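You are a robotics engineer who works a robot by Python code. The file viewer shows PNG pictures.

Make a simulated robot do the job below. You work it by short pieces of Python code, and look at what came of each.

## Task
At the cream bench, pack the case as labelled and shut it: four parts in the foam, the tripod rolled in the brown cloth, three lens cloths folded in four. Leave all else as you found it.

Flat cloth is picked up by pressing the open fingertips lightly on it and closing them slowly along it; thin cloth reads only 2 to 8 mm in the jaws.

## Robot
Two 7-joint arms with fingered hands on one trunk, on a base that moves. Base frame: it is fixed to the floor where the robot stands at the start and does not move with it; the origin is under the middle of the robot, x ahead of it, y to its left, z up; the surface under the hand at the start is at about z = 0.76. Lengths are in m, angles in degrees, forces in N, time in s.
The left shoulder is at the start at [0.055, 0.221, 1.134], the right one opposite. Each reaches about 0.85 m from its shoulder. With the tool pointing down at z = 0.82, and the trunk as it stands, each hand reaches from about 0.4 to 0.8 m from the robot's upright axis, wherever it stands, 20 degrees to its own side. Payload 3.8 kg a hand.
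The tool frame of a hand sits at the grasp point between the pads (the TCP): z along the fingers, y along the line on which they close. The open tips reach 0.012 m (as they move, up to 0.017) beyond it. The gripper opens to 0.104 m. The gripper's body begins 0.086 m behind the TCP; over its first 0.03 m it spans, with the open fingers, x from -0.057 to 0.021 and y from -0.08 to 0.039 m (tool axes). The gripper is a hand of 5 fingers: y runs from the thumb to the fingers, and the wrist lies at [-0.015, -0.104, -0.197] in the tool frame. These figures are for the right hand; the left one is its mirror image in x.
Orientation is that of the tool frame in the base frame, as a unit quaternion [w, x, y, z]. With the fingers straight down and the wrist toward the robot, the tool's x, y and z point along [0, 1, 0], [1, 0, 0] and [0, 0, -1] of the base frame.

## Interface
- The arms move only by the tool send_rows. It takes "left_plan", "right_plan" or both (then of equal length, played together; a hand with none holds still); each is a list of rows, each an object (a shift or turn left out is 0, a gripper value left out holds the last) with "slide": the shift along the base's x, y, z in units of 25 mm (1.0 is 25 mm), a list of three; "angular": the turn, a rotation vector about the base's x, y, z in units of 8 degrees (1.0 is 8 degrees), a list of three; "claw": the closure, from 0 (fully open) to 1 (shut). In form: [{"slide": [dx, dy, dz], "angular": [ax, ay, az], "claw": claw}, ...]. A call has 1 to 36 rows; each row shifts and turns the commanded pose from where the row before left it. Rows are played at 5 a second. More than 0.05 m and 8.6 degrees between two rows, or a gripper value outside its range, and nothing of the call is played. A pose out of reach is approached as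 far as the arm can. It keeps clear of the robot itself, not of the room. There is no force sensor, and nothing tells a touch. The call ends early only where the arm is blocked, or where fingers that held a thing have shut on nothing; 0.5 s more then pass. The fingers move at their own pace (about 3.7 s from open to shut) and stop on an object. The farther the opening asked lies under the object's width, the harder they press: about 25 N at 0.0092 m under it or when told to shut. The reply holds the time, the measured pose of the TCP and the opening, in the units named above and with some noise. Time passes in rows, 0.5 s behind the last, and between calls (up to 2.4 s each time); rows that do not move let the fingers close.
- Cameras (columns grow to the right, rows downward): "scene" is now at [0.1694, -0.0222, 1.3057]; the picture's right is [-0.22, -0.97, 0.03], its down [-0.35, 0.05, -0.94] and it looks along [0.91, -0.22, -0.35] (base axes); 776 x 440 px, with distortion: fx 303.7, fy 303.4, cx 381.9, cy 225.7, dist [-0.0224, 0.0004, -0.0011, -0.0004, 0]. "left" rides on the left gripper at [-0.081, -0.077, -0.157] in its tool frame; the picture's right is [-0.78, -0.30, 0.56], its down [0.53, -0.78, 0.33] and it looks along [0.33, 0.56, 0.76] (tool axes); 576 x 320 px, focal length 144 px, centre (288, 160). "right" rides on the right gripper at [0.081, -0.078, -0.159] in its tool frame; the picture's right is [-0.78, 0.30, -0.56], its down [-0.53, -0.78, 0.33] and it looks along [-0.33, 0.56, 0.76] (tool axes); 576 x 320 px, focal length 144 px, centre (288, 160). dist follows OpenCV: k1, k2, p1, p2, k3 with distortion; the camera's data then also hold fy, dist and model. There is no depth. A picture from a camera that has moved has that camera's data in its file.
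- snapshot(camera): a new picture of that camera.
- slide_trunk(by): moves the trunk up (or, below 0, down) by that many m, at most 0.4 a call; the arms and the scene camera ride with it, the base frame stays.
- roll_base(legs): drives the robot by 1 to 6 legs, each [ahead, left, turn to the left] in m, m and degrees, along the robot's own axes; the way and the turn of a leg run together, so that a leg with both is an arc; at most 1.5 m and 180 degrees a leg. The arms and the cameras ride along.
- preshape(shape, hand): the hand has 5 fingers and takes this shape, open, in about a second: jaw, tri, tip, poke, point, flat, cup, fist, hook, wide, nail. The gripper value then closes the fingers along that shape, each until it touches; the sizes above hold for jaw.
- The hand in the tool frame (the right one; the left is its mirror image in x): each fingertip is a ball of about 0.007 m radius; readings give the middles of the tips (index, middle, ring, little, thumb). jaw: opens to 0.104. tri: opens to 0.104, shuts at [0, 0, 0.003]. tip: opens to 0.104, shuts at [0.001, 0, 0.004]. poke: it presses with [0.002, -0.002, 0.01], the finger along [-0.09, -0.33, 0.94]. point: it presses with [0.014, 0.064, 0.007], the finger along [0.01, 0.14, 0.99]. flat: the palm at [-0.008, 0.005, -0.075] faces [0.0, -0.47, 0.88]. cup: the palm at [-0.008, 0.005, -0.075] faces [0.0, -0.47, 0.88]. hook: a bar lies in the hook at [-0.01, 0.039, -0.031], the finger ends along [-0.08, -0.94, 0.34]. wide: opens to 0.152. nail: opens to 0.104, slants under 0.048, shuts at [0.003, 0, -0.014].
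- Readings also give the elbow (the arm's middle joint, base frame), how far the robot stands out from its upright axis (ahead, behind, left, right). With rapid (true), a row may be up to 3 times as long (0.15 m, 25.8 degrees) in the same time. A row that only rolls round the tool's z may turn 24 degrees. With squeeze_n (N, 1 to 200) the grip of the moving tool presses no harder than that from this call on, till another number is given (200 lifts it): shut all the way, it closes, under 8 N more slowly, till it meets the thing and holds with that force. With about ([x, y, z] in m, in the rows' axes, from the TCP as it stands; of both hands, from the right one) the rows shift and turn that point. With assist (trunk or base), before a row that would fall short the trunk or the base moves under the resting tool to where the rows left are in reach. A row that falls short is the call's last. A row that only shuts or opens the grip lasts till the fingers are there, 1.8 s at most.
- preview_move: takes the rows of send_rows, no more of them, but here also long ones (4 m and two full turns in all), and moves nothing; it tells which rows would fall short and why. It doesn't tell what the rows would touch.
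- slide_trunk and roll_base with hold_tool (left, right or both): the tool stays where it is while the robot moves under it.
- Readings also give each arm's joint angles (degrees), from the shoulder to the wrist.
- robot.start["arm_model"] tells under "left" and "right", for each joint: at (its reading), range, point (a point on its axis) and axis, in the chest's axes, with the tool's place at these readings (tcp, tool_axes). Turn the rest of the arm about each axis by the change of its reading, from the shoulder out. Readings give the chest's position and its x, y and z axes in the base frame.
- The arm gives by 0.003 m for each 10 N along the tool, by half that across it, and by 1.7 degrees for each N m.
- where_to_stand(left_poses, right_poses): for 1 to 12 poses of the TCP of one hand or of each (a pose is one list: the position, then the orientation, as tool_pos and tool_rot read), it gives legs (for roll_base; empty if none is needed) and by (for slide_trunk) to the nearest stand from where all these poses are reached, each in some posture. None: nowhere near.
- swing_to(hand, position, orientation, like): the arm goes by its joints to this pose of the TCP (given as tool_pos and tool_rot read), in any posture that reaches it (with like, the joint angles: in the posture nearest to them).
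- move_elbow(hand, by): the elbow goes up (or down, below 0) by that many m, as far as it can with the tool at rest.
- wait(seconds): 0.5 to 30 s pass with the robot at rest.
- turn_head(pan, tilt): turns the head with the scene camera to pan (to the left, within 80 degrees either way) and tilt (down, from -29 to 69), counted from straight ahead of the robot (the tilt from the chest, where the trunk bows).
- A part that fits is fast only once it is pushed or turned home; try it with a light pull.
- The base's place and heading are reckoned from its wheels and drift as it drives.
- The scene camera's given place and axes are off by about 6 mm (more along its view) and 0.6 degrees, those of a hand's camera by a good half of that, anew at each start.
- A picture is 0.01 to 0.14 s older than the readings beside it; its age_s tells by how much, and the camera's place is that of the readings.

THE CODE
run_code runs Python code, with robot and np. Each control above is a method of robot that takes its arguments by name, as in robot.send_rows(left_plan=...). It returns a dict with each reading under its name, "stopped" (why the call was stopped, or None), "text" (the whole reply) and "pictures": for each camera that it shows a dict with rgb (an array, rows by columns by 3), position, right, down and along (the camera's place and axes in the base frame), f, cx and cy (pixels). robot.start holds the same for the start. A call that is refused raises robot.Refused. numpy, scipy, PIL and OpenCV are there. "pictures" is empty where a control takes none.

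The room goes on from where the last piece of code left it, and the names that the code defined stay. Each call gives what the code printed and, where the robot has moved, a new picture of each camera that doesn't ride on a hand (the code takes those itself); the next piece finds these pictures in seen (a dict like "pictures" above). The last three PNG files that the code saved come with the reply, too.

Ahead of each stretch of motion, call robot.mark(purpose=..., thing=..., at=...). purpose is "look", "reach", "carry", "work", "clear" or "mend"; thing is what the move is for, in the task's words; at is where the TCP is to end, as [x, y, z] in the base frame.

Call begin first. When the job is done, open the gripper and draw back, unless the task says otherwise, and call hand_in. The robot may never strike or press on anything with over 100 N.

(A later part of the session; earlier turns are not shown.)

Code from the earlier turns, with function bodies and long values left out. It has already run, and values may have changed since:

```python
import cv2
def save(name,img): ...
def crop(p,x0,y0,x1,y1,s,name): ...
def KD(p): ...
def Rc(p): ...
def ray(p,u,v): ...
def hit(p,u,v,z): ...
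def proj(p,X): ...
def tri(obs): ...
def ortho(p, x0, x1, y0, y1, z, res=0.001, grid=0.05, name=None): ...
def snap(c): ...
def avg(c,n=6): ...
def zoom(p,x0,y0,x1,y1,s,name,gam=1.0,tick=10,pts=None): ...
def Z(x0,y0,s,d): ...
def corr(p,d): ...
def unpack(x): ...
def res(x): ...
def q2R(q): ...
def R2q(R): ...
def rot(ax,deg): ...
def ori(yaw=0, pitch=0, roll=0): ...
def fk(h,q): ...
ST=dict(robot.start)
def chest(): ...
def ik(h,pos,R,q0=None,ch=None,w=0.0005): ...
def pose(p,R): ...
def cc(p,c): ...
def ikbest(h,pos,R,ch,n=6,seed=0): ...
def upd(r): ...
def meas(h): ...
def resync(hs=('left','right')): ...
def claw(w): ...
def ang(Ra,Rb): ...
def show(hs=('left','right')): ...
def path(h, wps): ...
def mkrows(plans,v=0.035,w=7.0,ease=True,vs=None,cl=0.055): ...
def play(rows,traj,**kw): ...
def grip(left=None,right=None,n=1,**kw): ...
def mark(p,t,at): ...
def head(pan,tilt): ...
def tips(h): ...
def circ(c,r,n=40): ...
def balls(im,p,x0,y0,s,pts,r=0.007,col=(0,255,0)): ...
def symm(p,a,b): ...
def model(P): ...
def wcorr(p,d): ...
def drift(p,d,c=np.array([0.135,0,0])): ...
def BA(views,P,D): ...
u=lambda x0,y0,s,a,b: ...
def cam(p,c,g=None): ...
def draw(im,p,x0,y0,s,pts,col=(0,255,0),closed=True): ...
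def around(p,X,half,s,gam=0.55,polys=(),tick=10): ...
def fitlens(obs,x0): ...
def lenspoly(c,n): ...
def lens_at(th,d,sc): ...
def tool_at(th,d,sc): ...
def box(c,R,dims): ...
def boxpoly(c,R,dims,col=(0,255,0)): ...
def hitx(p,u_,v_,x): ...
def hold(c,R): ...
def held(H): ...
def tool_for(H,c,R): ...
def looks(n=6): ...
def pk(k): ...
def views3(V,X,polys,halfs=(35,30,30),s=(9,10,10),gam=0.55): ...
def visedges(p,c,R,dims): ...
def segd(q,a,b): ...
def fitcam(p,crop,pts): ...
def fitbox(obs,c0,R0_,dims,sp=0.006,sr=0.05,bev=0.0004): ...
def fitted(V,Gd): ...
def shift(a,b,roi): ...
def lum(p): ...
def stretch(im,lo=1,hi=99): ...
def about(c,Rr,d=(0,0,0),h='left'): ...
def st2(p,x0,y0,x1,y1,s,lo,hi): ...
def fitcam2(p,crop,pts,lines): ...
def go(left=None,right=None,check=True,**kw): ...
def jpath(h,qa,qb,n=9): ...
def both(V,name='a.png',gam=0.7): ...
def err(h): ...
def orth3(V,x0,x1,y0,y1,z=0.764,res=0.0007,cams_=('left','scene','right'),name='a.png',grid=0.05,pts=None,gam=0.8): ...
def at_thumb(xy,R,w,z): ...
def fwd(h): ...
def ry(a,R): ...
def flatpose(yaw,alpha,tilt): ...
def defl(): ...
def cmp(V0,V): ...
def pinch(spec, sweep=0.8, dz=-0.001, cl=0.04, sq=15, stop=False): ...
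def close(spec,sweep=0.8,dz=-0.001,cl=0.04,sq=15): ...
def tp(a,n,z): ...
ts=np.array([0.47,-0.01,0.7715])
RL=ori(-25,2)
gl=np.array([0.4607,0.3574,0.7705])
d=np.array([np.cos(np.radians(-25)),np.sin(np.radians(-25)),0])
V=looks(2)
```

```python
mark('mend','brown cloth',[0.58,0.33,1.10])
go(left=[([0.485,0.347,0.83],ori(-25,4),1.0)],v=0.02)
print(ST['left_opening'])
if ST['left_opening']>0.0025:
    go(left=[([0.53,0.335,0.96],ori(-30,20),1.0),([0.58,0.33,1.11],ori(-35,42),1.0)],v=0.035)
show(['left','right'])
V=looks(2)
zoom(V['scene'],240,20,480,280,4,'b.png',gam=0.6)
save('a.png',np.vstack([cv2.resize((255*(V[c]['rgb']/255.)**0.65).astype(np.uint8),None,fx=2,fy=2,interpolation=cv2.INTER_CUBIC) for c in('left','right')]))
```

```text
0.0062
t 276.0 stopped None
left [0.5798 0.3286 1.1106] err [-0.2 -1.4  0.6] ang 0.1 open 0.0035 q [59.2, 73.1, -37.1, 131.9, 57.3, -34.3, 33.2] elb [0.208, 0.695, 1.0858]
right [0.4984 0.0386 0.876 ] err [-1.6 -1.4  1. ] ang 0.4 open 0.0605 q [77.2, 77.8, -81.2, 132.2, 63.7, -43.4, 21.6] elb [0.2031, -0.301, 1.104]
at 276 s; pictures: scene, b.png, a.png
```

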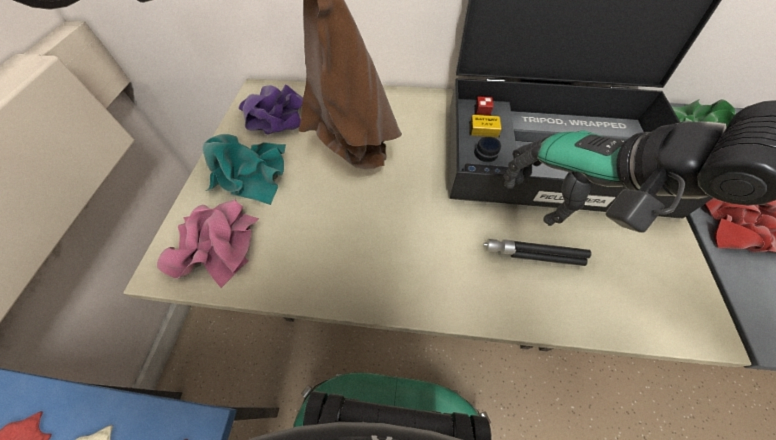

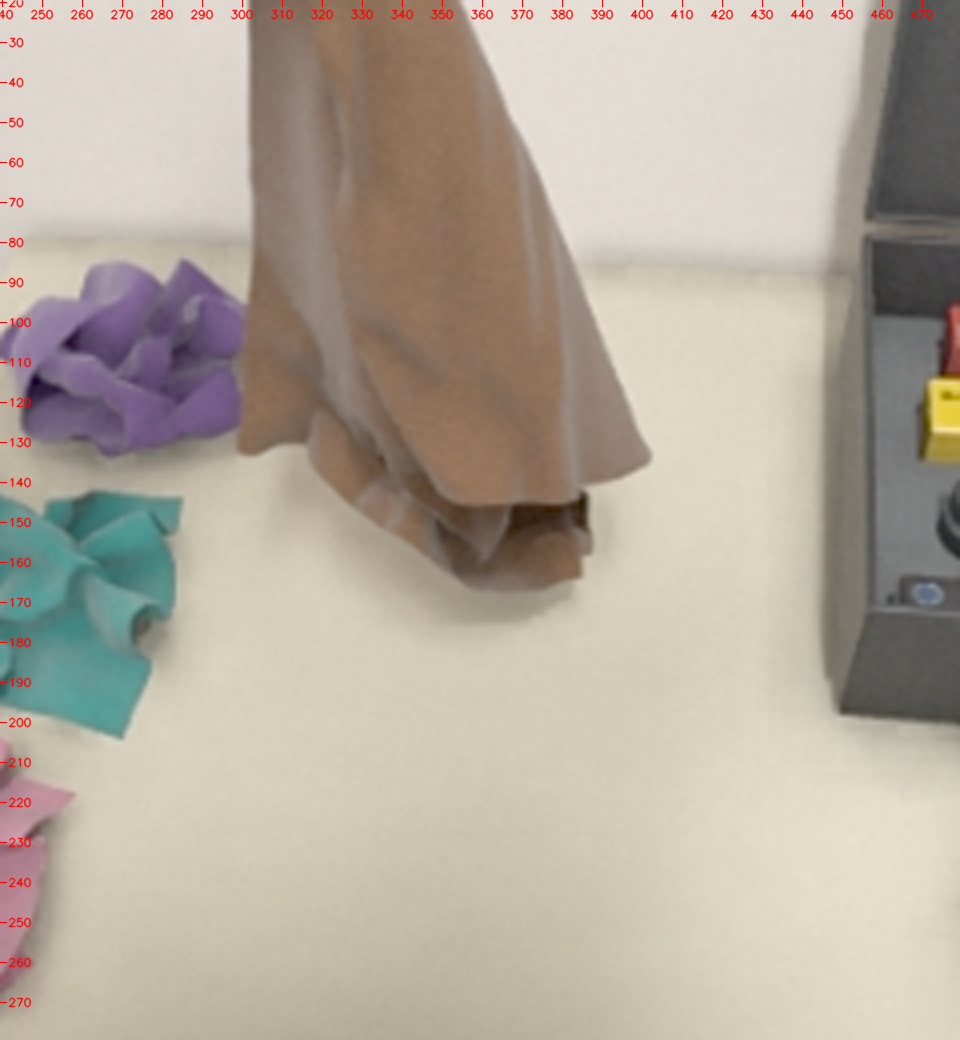

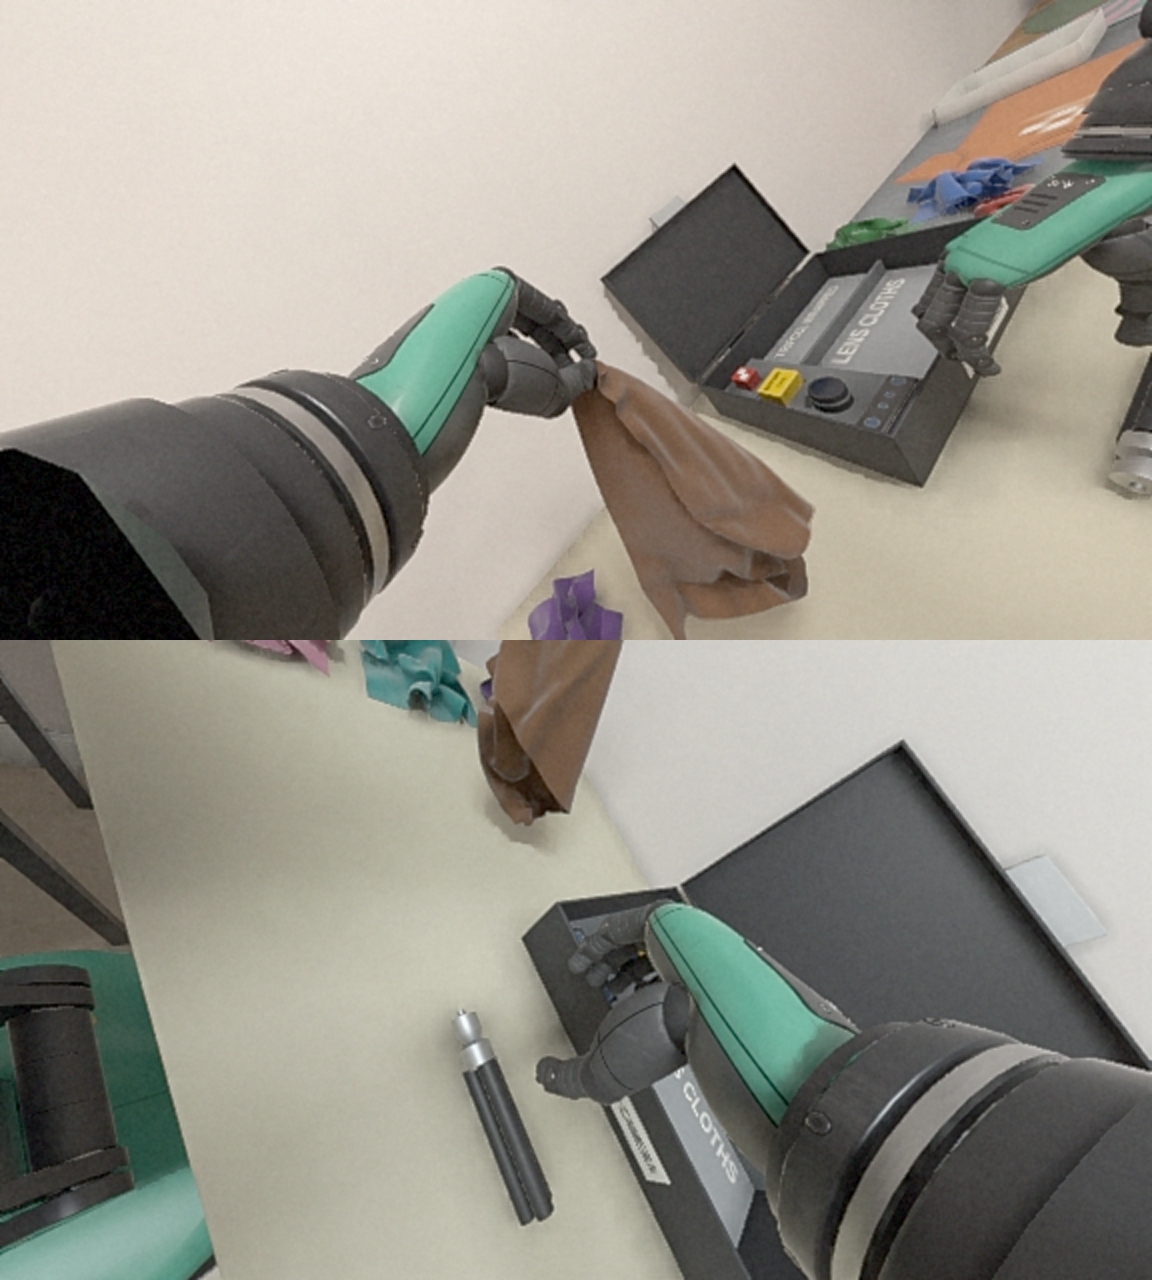

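```python
V=looks(4)
zoom(V['right'],225,0,325,105,9,'a.png',gam=0.5)
zoom(V['left'],280,170,420,320,7,'c.png',gam=0.5)
zoom(V['scene'],290,60,410,180,8,'b.png',gam=0.55)
```

```text
at 279 s; pictures: a.png, c.png, b.png
```

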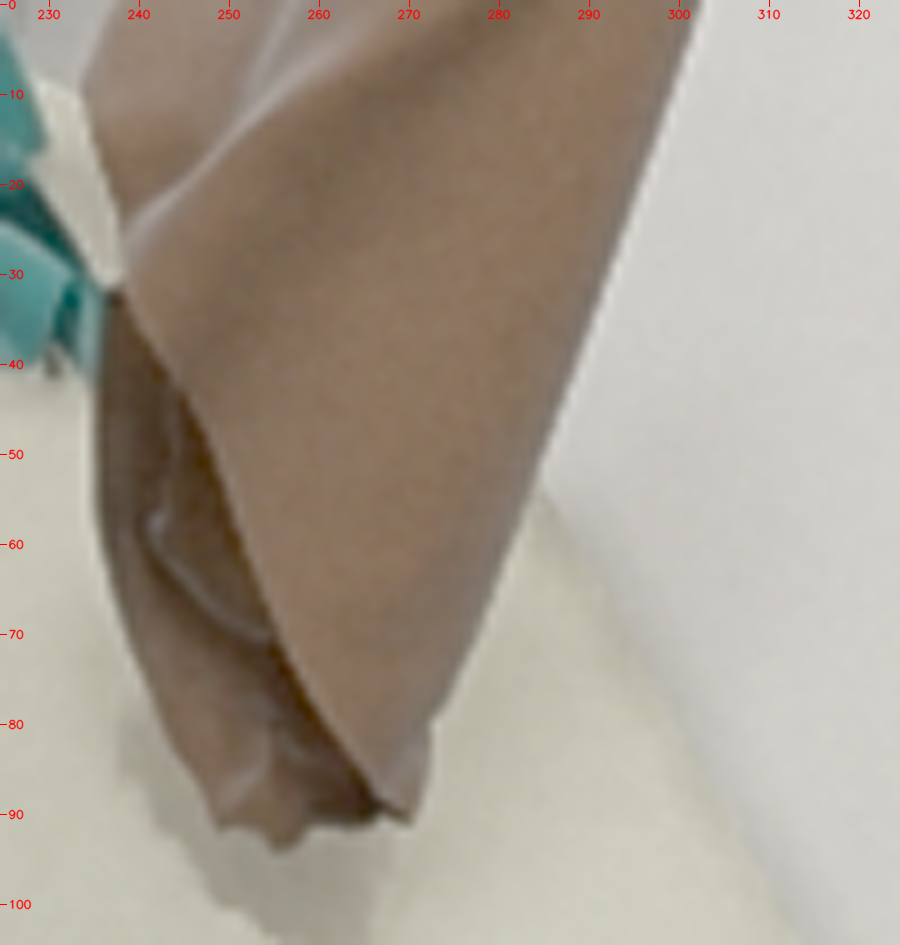

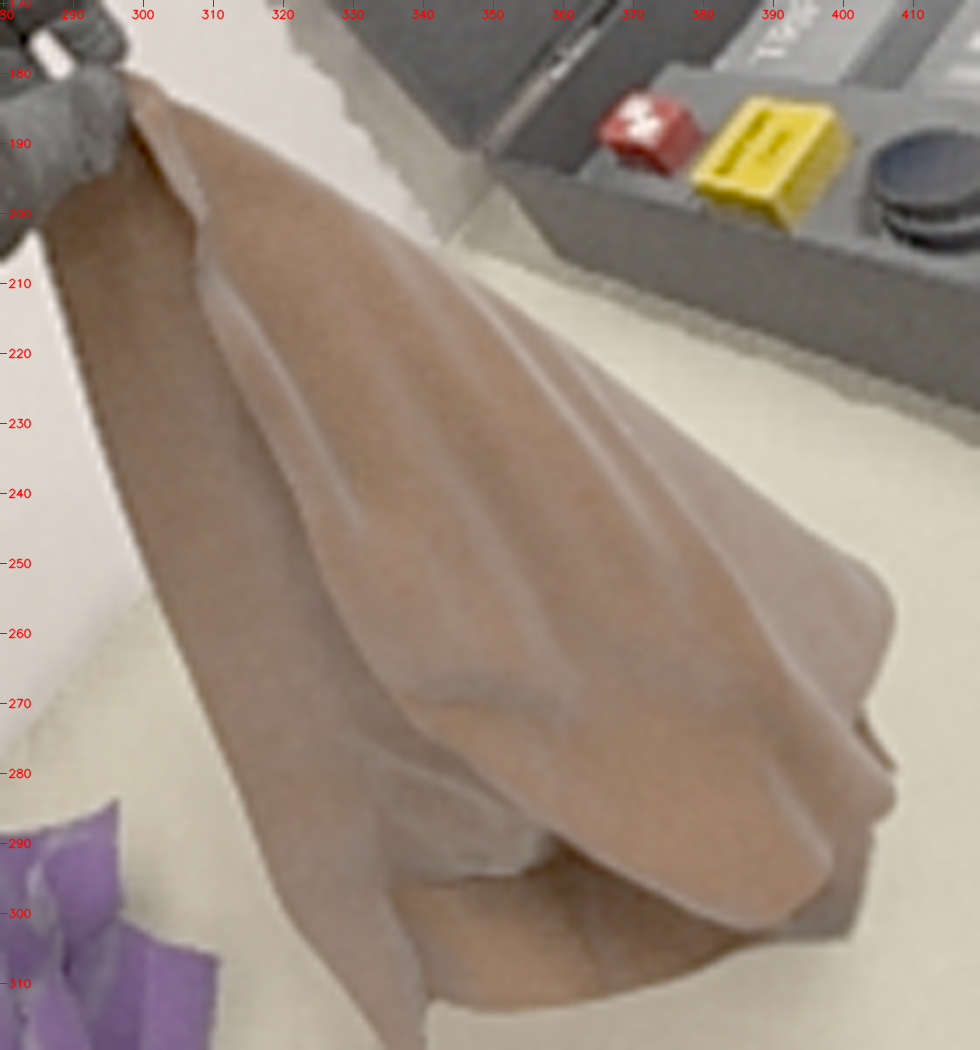

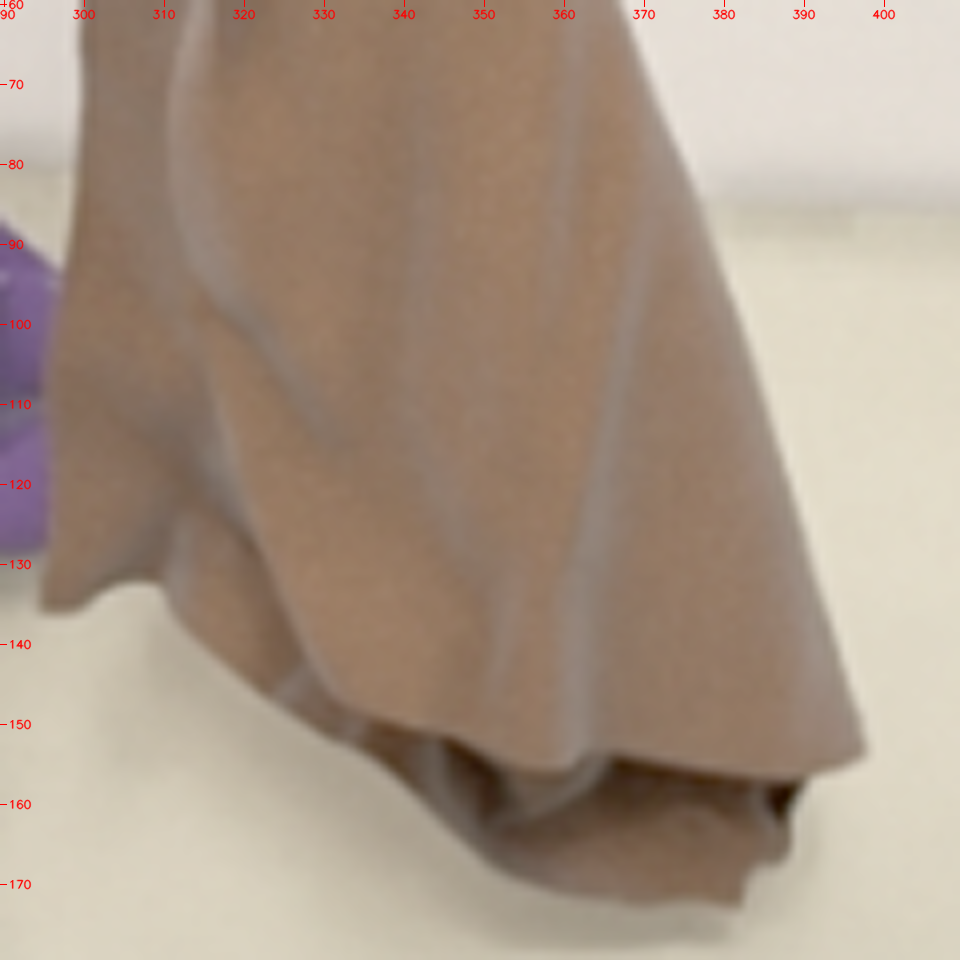

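```python
upd(robot.wait(seconds=3))
V=looks(3)
zoom(V['right'],215,0,325,110,8,'a.png',gam=0.45)
zoom(V['left'],280,170,430,320,7,'c.png',gam=0.45)
zoom(V['scene'],285,0,415,185,6,'b.png',gam=0.5)
```

```text
at 284 s; pictures: scene, a.png, c.png, b.png
```

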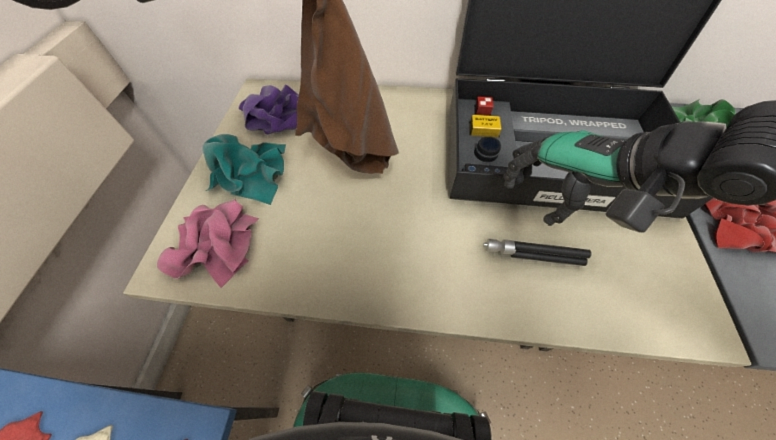

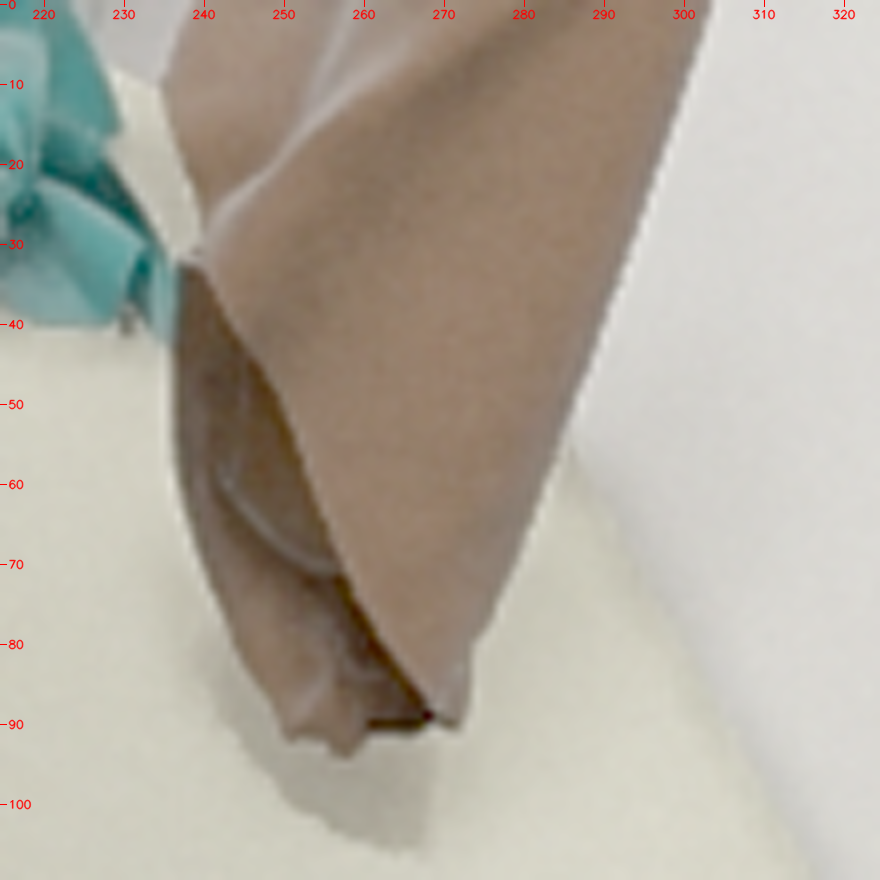

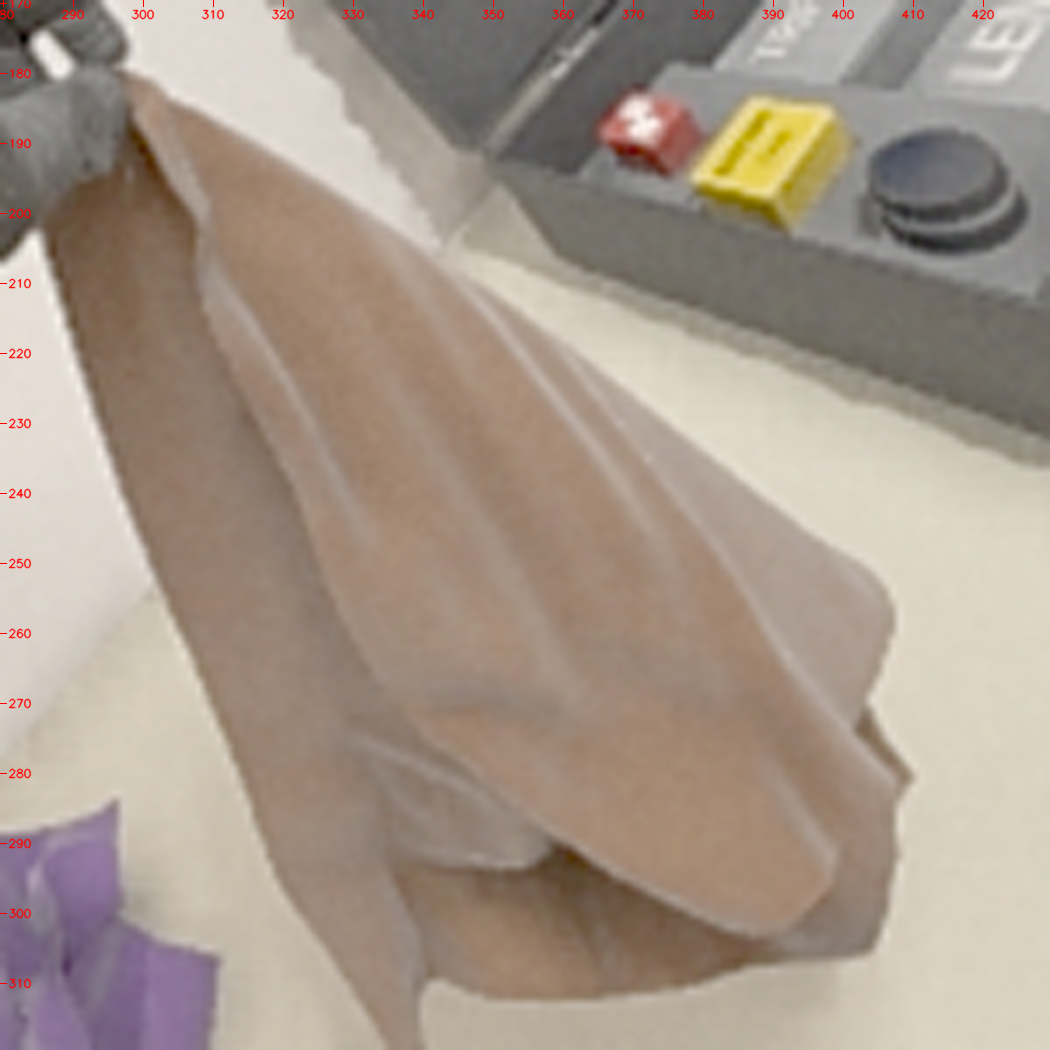

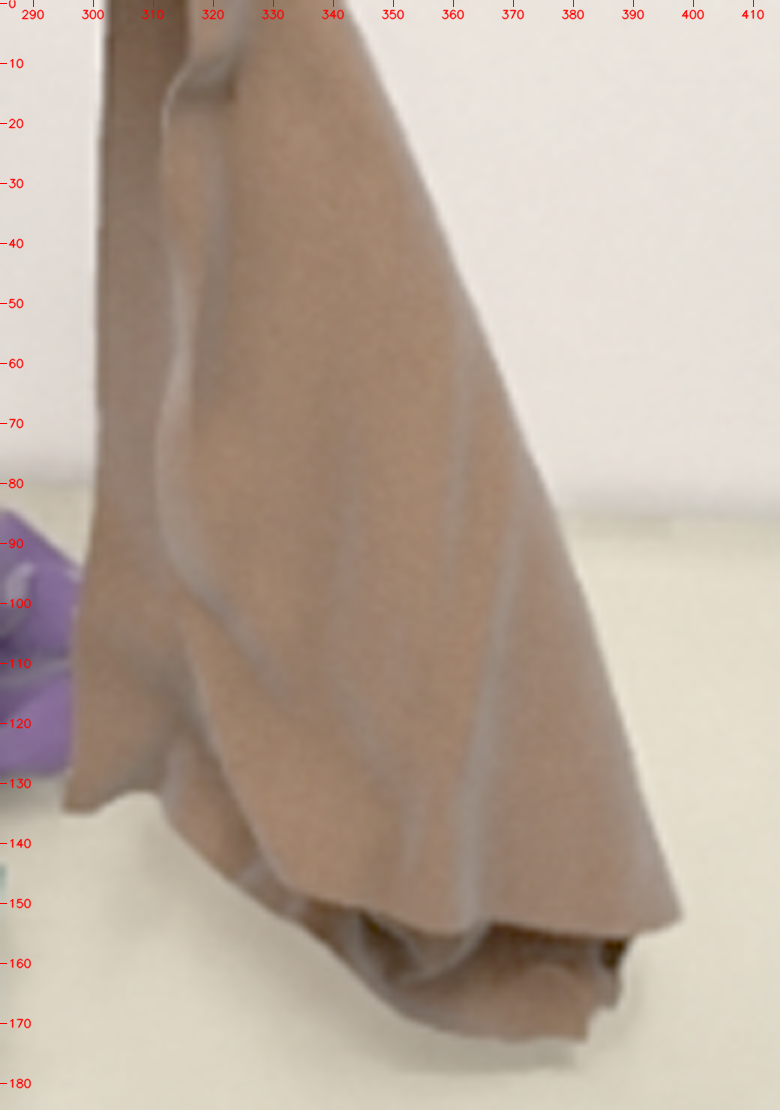

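```python
ps_=cam(V['scene'],'scene','h2');pl_=cam(V['left'],'left');pr_=cam(V['right'],'right')
pin=meas('left')[0]
for nm,o in {'A':[(ps_,333,147),(pl_,388,302),(pr_,235,10)],'B':[(ps_,361,154),(pl_,408,280),(pr_,240,31)],'C':[(ps_,398,152),(pl_,406,255),(pr_,268,89)],'kink':[(ps_,315,98),(pl_,337,270)],'bottom':[(ps_,382,172),(pl_,404,304),(pr_,251,91)],'FL':[(ps_,295.5,134.5),(pl_,337,326)]}.items():
    X,r=tri(o);print(nm,np.round(X,4),np.round(np.linalg.norm(X-pin),3),r)
```

```text
A [0.5387 0.3359 0.9053] 0.209 [array([-0.1, -0. ]), array([0.4, 0.5]), array([0.4, 0.1])]
B [0.5342 0.2934 0.9   ] 0.218 [array([-0.8, -0.1]), array([2. , 1.3]), array([1.6, 0.5])]
C [0.5937 0.2402 0.844 ] 0.281 [array([0.3, 2.8]), array([-3.3, -3.2]), array([-1.1, -0.9])]
kink [0.5741 0.3595 0.9648] 0.149 [array([ 0.6, -0.8]), array([0.3, 1.2])]
bottom [0.6    0.2888 0.7787] 0.334 [array([-8.8,  2.3]), array([ -2.9, -14.3]), array([-2.4,  1.2])]
FL [0.5913 0.4174 0.876 ] 0.251 [array([ 0.5, -0.4]), array([0.1, 1.1])]
at 284 s; pictures: none, as the robot has not moved
```

```python
RA=ori(22,100)
WL=[([0.585,0.33,1.16],ori(-35,46),1.0),([0.59,0.33,1.20],ori(-35,50),1.0)]
WR=[([0.50,0.15,0.95],ori(32,50),claw(0.06)),([0.485,0.29,0.99],RA,claw(0.06))]
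r=go(left=WL,right=WR,pv=True)
q=None
for p_,R_,c_ in WR+[([0.555,0.322,1.0],RA,0)]:
    q,e,pts=ik('right',p_,R_,q);print(np.round(q),round(e,3),np.round(pts[[3,5]],3).tolist())
```

```text
preview 15 rows: right hand would fall short: row 5, 6 (row 5: joint 4 at its end (1 is at the shoulder); short by 0.01 m and 3.0 degrees; another posture of the arm reaches the last pose; with assist the robot looks for a place from which the rows are in reach)
left fingertips at the last pose, as now bent (base frame): [[0.594, 0.317, 1.206], [0.601, 0.334, 1.203], [0.607, 0.35, 1.203], [0.61, 0.368, 1.212], [0.588, 0.328, 1.199]]
right fingertips at the last pose, as now bent (base frame): [[0.479, 0.294, 1.028], [0.485, 0.278, 1.028], [0.488, 0.26, 1.028], [0.482, 0.242, 1.028], [0.492, 0.292, 0.954]]
[ 51.  69. -76. 142. -38. -40.  97.] 0.746 [[0.211, -0.283, 1.04], [0.329, 0.02, 0.99]]
[  49.   24.  -93.  106. -101.  -80.  113.] 0.0 [[0.296, -0.111, 0.919], [0.327, 0.21, 0.853]]
[ 54.  16. -89.  93. -97. -76. 120.] 0.0 [[0.322, -0.071, 0.93], [0.397, 0.242, 0.863]]
at 284 s; pictures: scene
```

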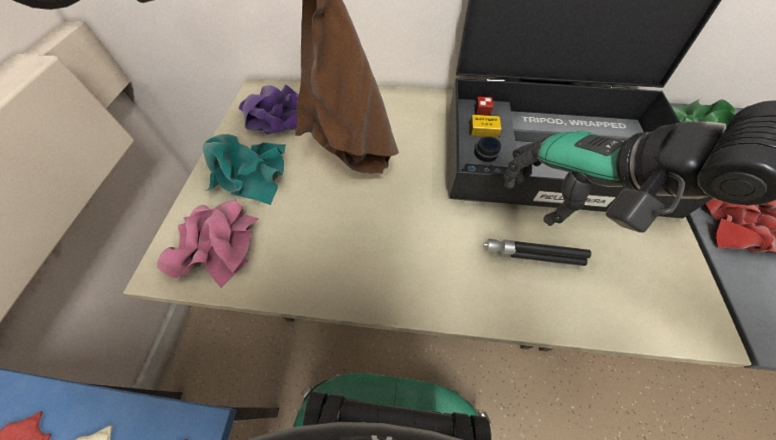

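```python
WL=[([0.61,0.33,1.16],ori(-35,44),1.0),([0.635,0.33,1.20],ori(-35,46),1.0)]
WR=[([0.545,0.17,0.935],ori(34,50),claw(0.06)),([0.525,0.295,0.99],RA,claw(0.06))]
mark('mend','brown cloth',[0.60,0.33,1.0])
go(left=WL,right=WR)
upd(robot.wait(seconds=2))
show(['left','right'])
V=looks(3)
zoom(V['scene'],285,0,465,185,5,'b.png',gam=0.5)
save('a.png',np.vstack([cv2.resize((255*(V[c]['rgb']/255.)**0.55).astype(np.uint8),None,fx=2.2,fy=2.2,interpolation=cv2.INTER_CUBIC) for c in('left','right')]))
```

```text
t 289.6 stopped None
left [0.6349 0.3288 1.2006] err [-0.1 -1.2  0.6] ang 0.1 open 0.0035 q [75.0, 59.8, -38.9, 116.4, 67.2, -42.1, 21.3] elb [0.273, 0.664, 1.088]
right [0.523  0.2938 0.9903] err [-2.  -1.2  0.3] ang 0.5 open 0.0608 q [34.0, 19.5, -72.5, 100.8, -115.0, -63.3, 121.7] elb [0.245, -0.0919, 0.8792]
at 290 s; pictures: scene, b.png, a.png
```

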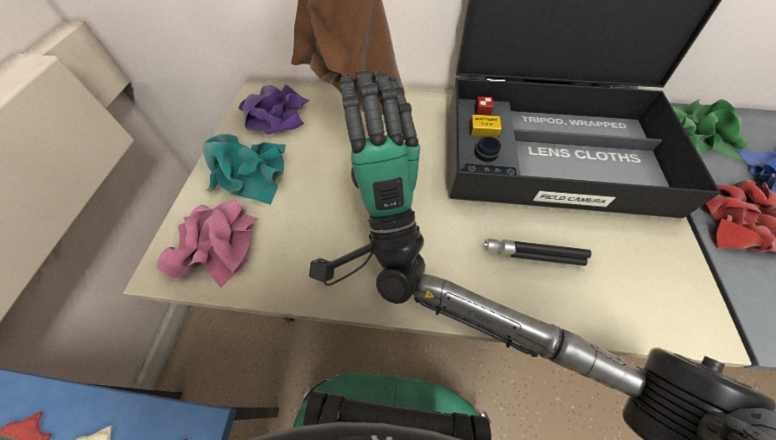

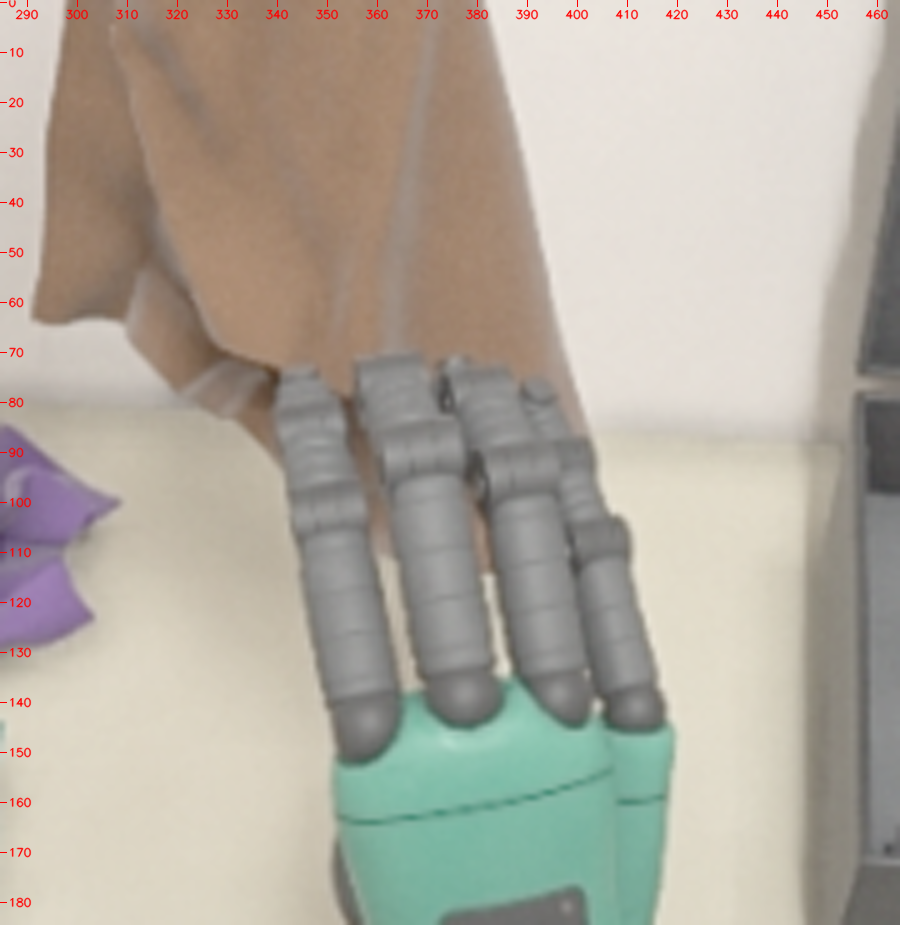

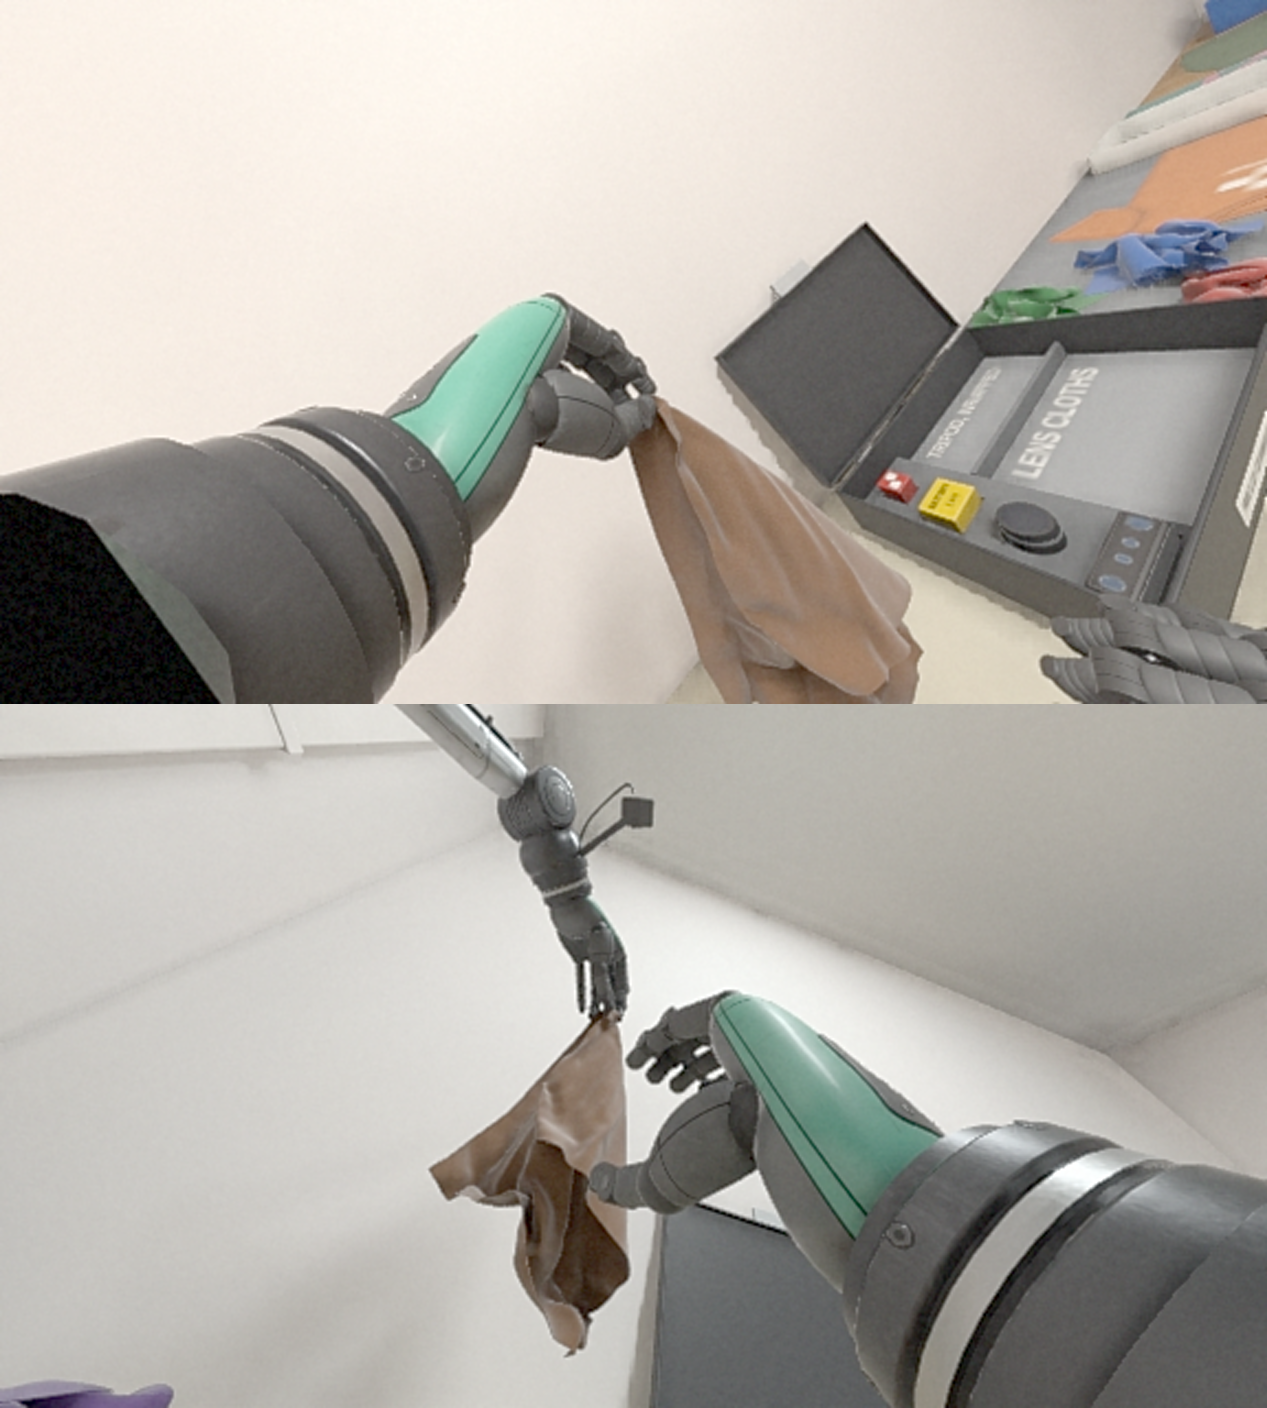

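```python
zoom(V['right'],185,130,300,305,6,'a.png',gam=0.5)
zoom(V['left'],320,230,430,320,9,'c.png',gam=0.5)
ps_=cam(V['scene'],'scene','h2');pl_=cam(V['left'],'left');pr_=cam(V['right'],'right')
X,r=tri([(ps_,329,68),(pl_,395,316)]);print(X,r,proj(pr_,[X]))
X,r=tri([(ps_,291,63),(pr_,195.5,211)]);print(X,r,np.linalg.norm(X-meas('left')[0]))
```

```text
[0.5888 0.3366 1.0008] [array([ 0.4, -0.3]), array([0.1, 0.7])] [[252.6016 190.9383]]
[0.6574 0.4229 0.9627] [array([-0.7,  0. ]), array([0.6, 0.3])] 0.2568524163780362
at 290 s; pictures: a.png, c.png
```

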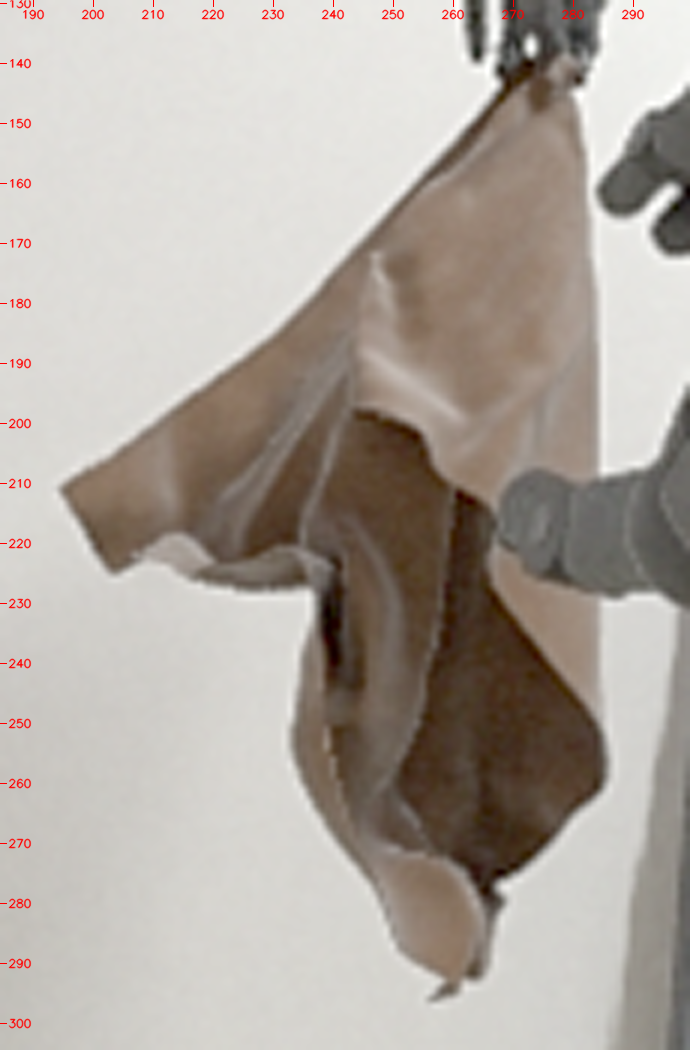

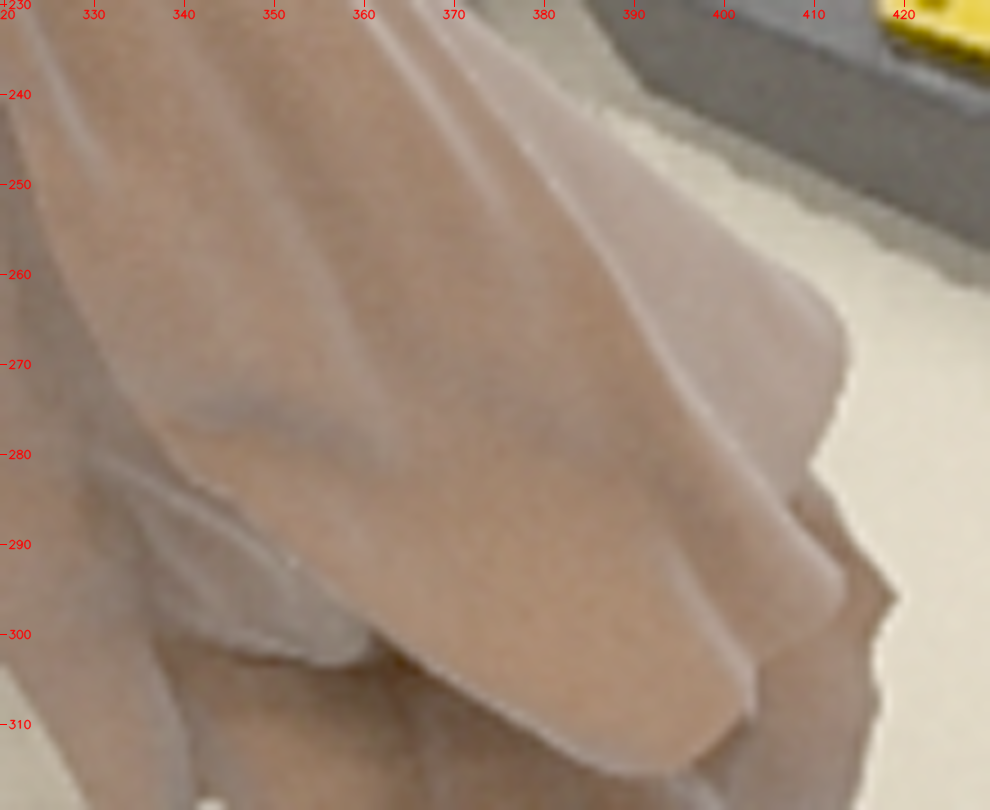

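```python
for a in [(243.5,197.5),(254,201),(258,209),(244,187),(247,172)]:
    for b in [(329,68),(340,73),(321,52),(311,25)]:
        X,r=tri([(ps_,*b),(pr_,*a)])
        if np.abs(r).max()<3: print(a,b,np.round(X,4),np.round(np.abs(r).max(),1),np.round(proj(pl_,[X]),1),round(np.linalg.norm(X-meas('left')[0]),3))
print(pr_['position'],pl_['position'],ps_['position'])
```

```text
(243.5, 197.5) (329, 68) [0.6043 0.3453 0.9909] 2.0 [[383.6 315.8]] 0.213
(243.5, 197.5) (321, 52) [0.6242 0.3537 1.0014] 2.1 [[363.8 302.6]] 0.201
(254, 201) (340, 73) [0.598  0.3272 0.9884] 1.1 [[396.8 309.5]] 0.215
(244, 187) (321, 52) [0.607  0.3532 1.0114] 1.9 [[370.3 309. ]] 0.193
(244, 187) (311, 25) [0.6385 0.3648 1.0298] 2.8 [[341.6 287.8]] 0.175
(247, 172) (311, 25) [0.6081 0.3606 1.0446] 2.4 [[352.5 296.2]] 0.161
[0.362  0.3141 0.8844] [0.4456 0.3637 1.2561] [0.2099 0.2098 1.2353]
at 290 s; pictures: none, as the robot has not moved
```

```python
RA=ori(6,104);ga=np.array([0.606,0.331,1.006])
mark('mend','brown cloth',ga)
go(right=[([0.575,0.326,0.992],RA,claw(0.05)),([0.598,0.331,0.996],RA,claw(0.048)),(ga,RA,claw(0.044))],v=0.018)
show(['right'])
V=looks(2)
zoom(V['right'],200,120,320,260,7,'a.png',gam=0.5)
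zoom(V['left'],330,230,470,320,7,'c.png',gam=0.5)
zoom(V['scene'],290,0,400,110,8,'b.png',gam=0.5)
```

```text
t 291.3 stopped None
right [0.605  0.3297 1.0068] err [-1.  -1.3  0.8] ang 0.3 open 0.0441 q [41.2, -1.0, -67.5, 73.9, -117.0, -71.3, 117.1] elb [0.2809, 0.011, 0.893]
at 291 s; pictures: scene, a.png, c.png, b.png
```

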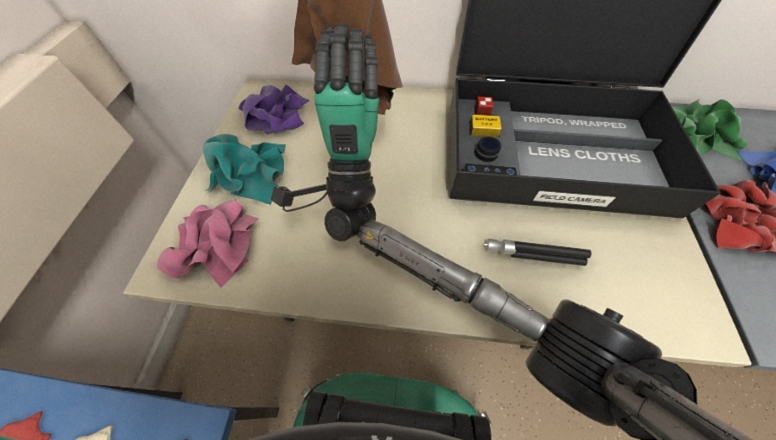

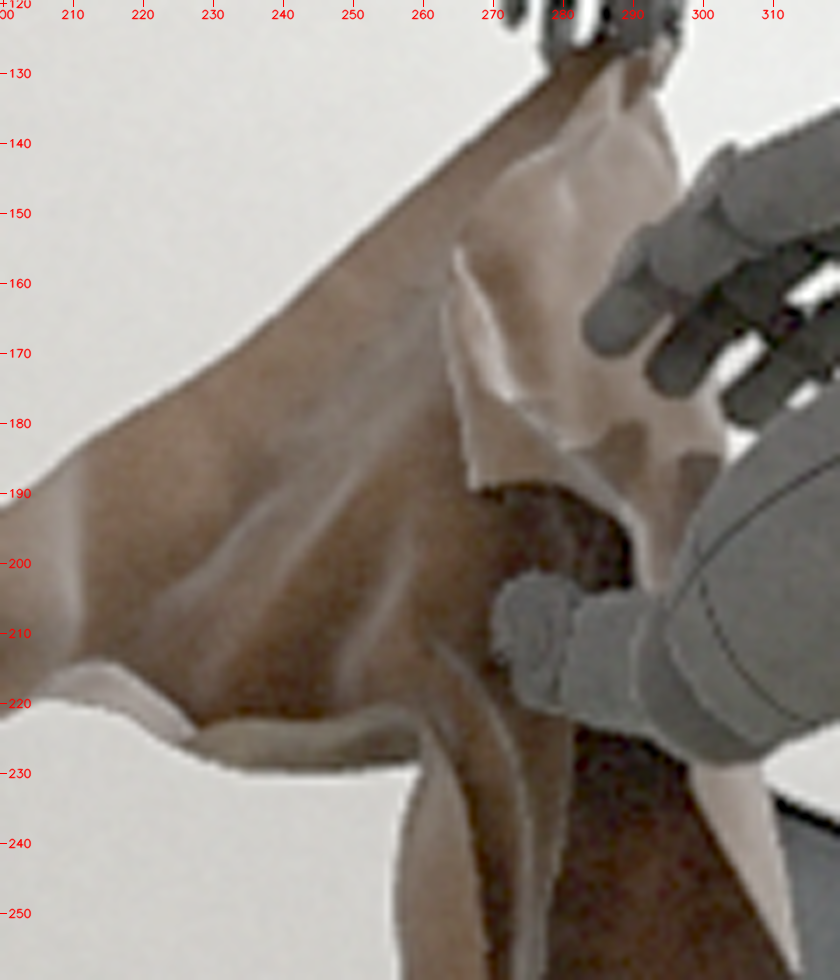

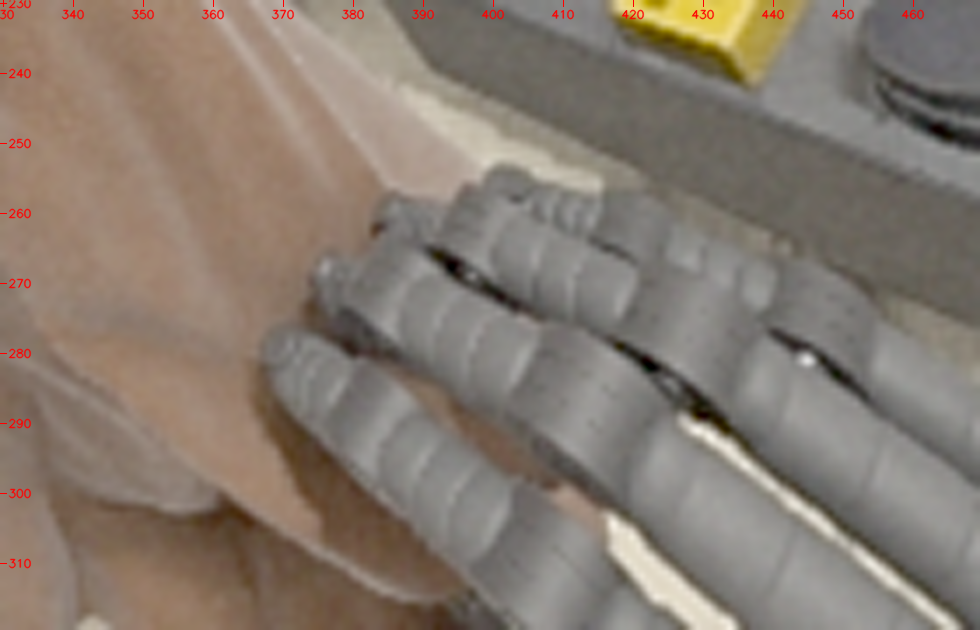

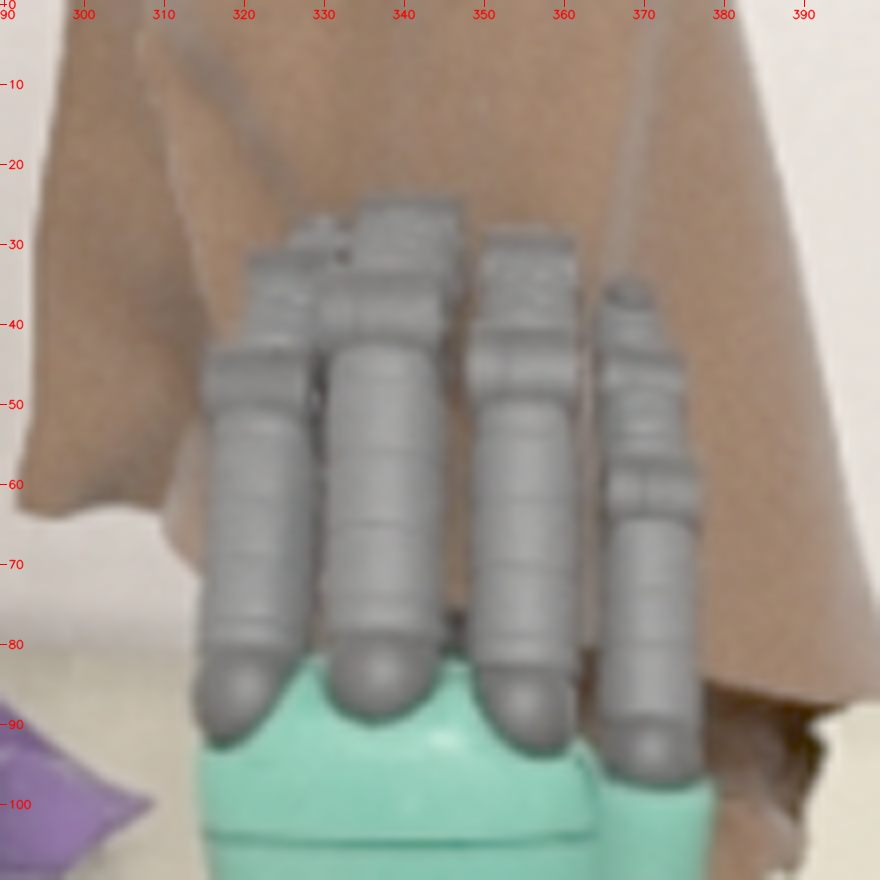

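```python
pr2=cam(V['right'],'right')
for nm,a,b in(('tip',(243.5,197.5),(267,189.3)),('fold top',(247,172),(265,155.5)),('fold end',(258,209),(291,197))):
    print(nm,tri([(pr_,*a),(pr2,*b)]))
print(tips('right'))
```

```text
tip (array([0.6138, 0.3489, 0.995 ]), [array([0. , 0.6]), array([ 0. , -0.8])])
fold top (array([0.6221, 0.3663, 1.0545]), [array([0. , 0.1]), array([-0. , -0.2])])
fold end (array([0.5971, 0.3202, 0.9825]), [array([-0.4, -3.2]), array([0.4, 4.4])])
[[0.6019 0.3359 1.0357]
 [0.6032 0.3182 1.0356]
 [0.6004 0.3012 1.0358]
 [0.5902 0.2851 1.035 ]
 [0.615  0.3309 0.9778]]
at 291 s; pictures: none, as the robot has not moved
```

```python
gb=np.array([0.614,0.336,1.009])
go(right=[(gb+[0,0,-0.003],RA,claw(0.036)),(gb,RA,1.0)],cl=0.055,ease=False,squeeze_n=15)
grip(right=1.0,squeeze_n=15)
show(['right']);print(ST['right_fingertips'])
V=looks(2)
zoom(V['right'],200,120,320,260,7,'a.png',gam=0.5)
```

```text
t 295.0 stopped None
right [0.6126 0.3351 1.0095] err [-1.4 -0.9  0.5] ang 0.3 open 0.0051 q [44.6, -1.6, -70.1, 71.5, -113.3, -73.1, 116.9] elb [0.2941, 0.015, 0.9019]
[[0.007, 0.0093, 0.0044], [-0.0103, 0.0095, 0.0035], [-0.0278, 0.0059, -0.0008], [-0.0432, 0.0081, -0.0113], [-0.0002, -0.0001, -0.0001]]
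at 295 s; pictures: scene, a.png
```

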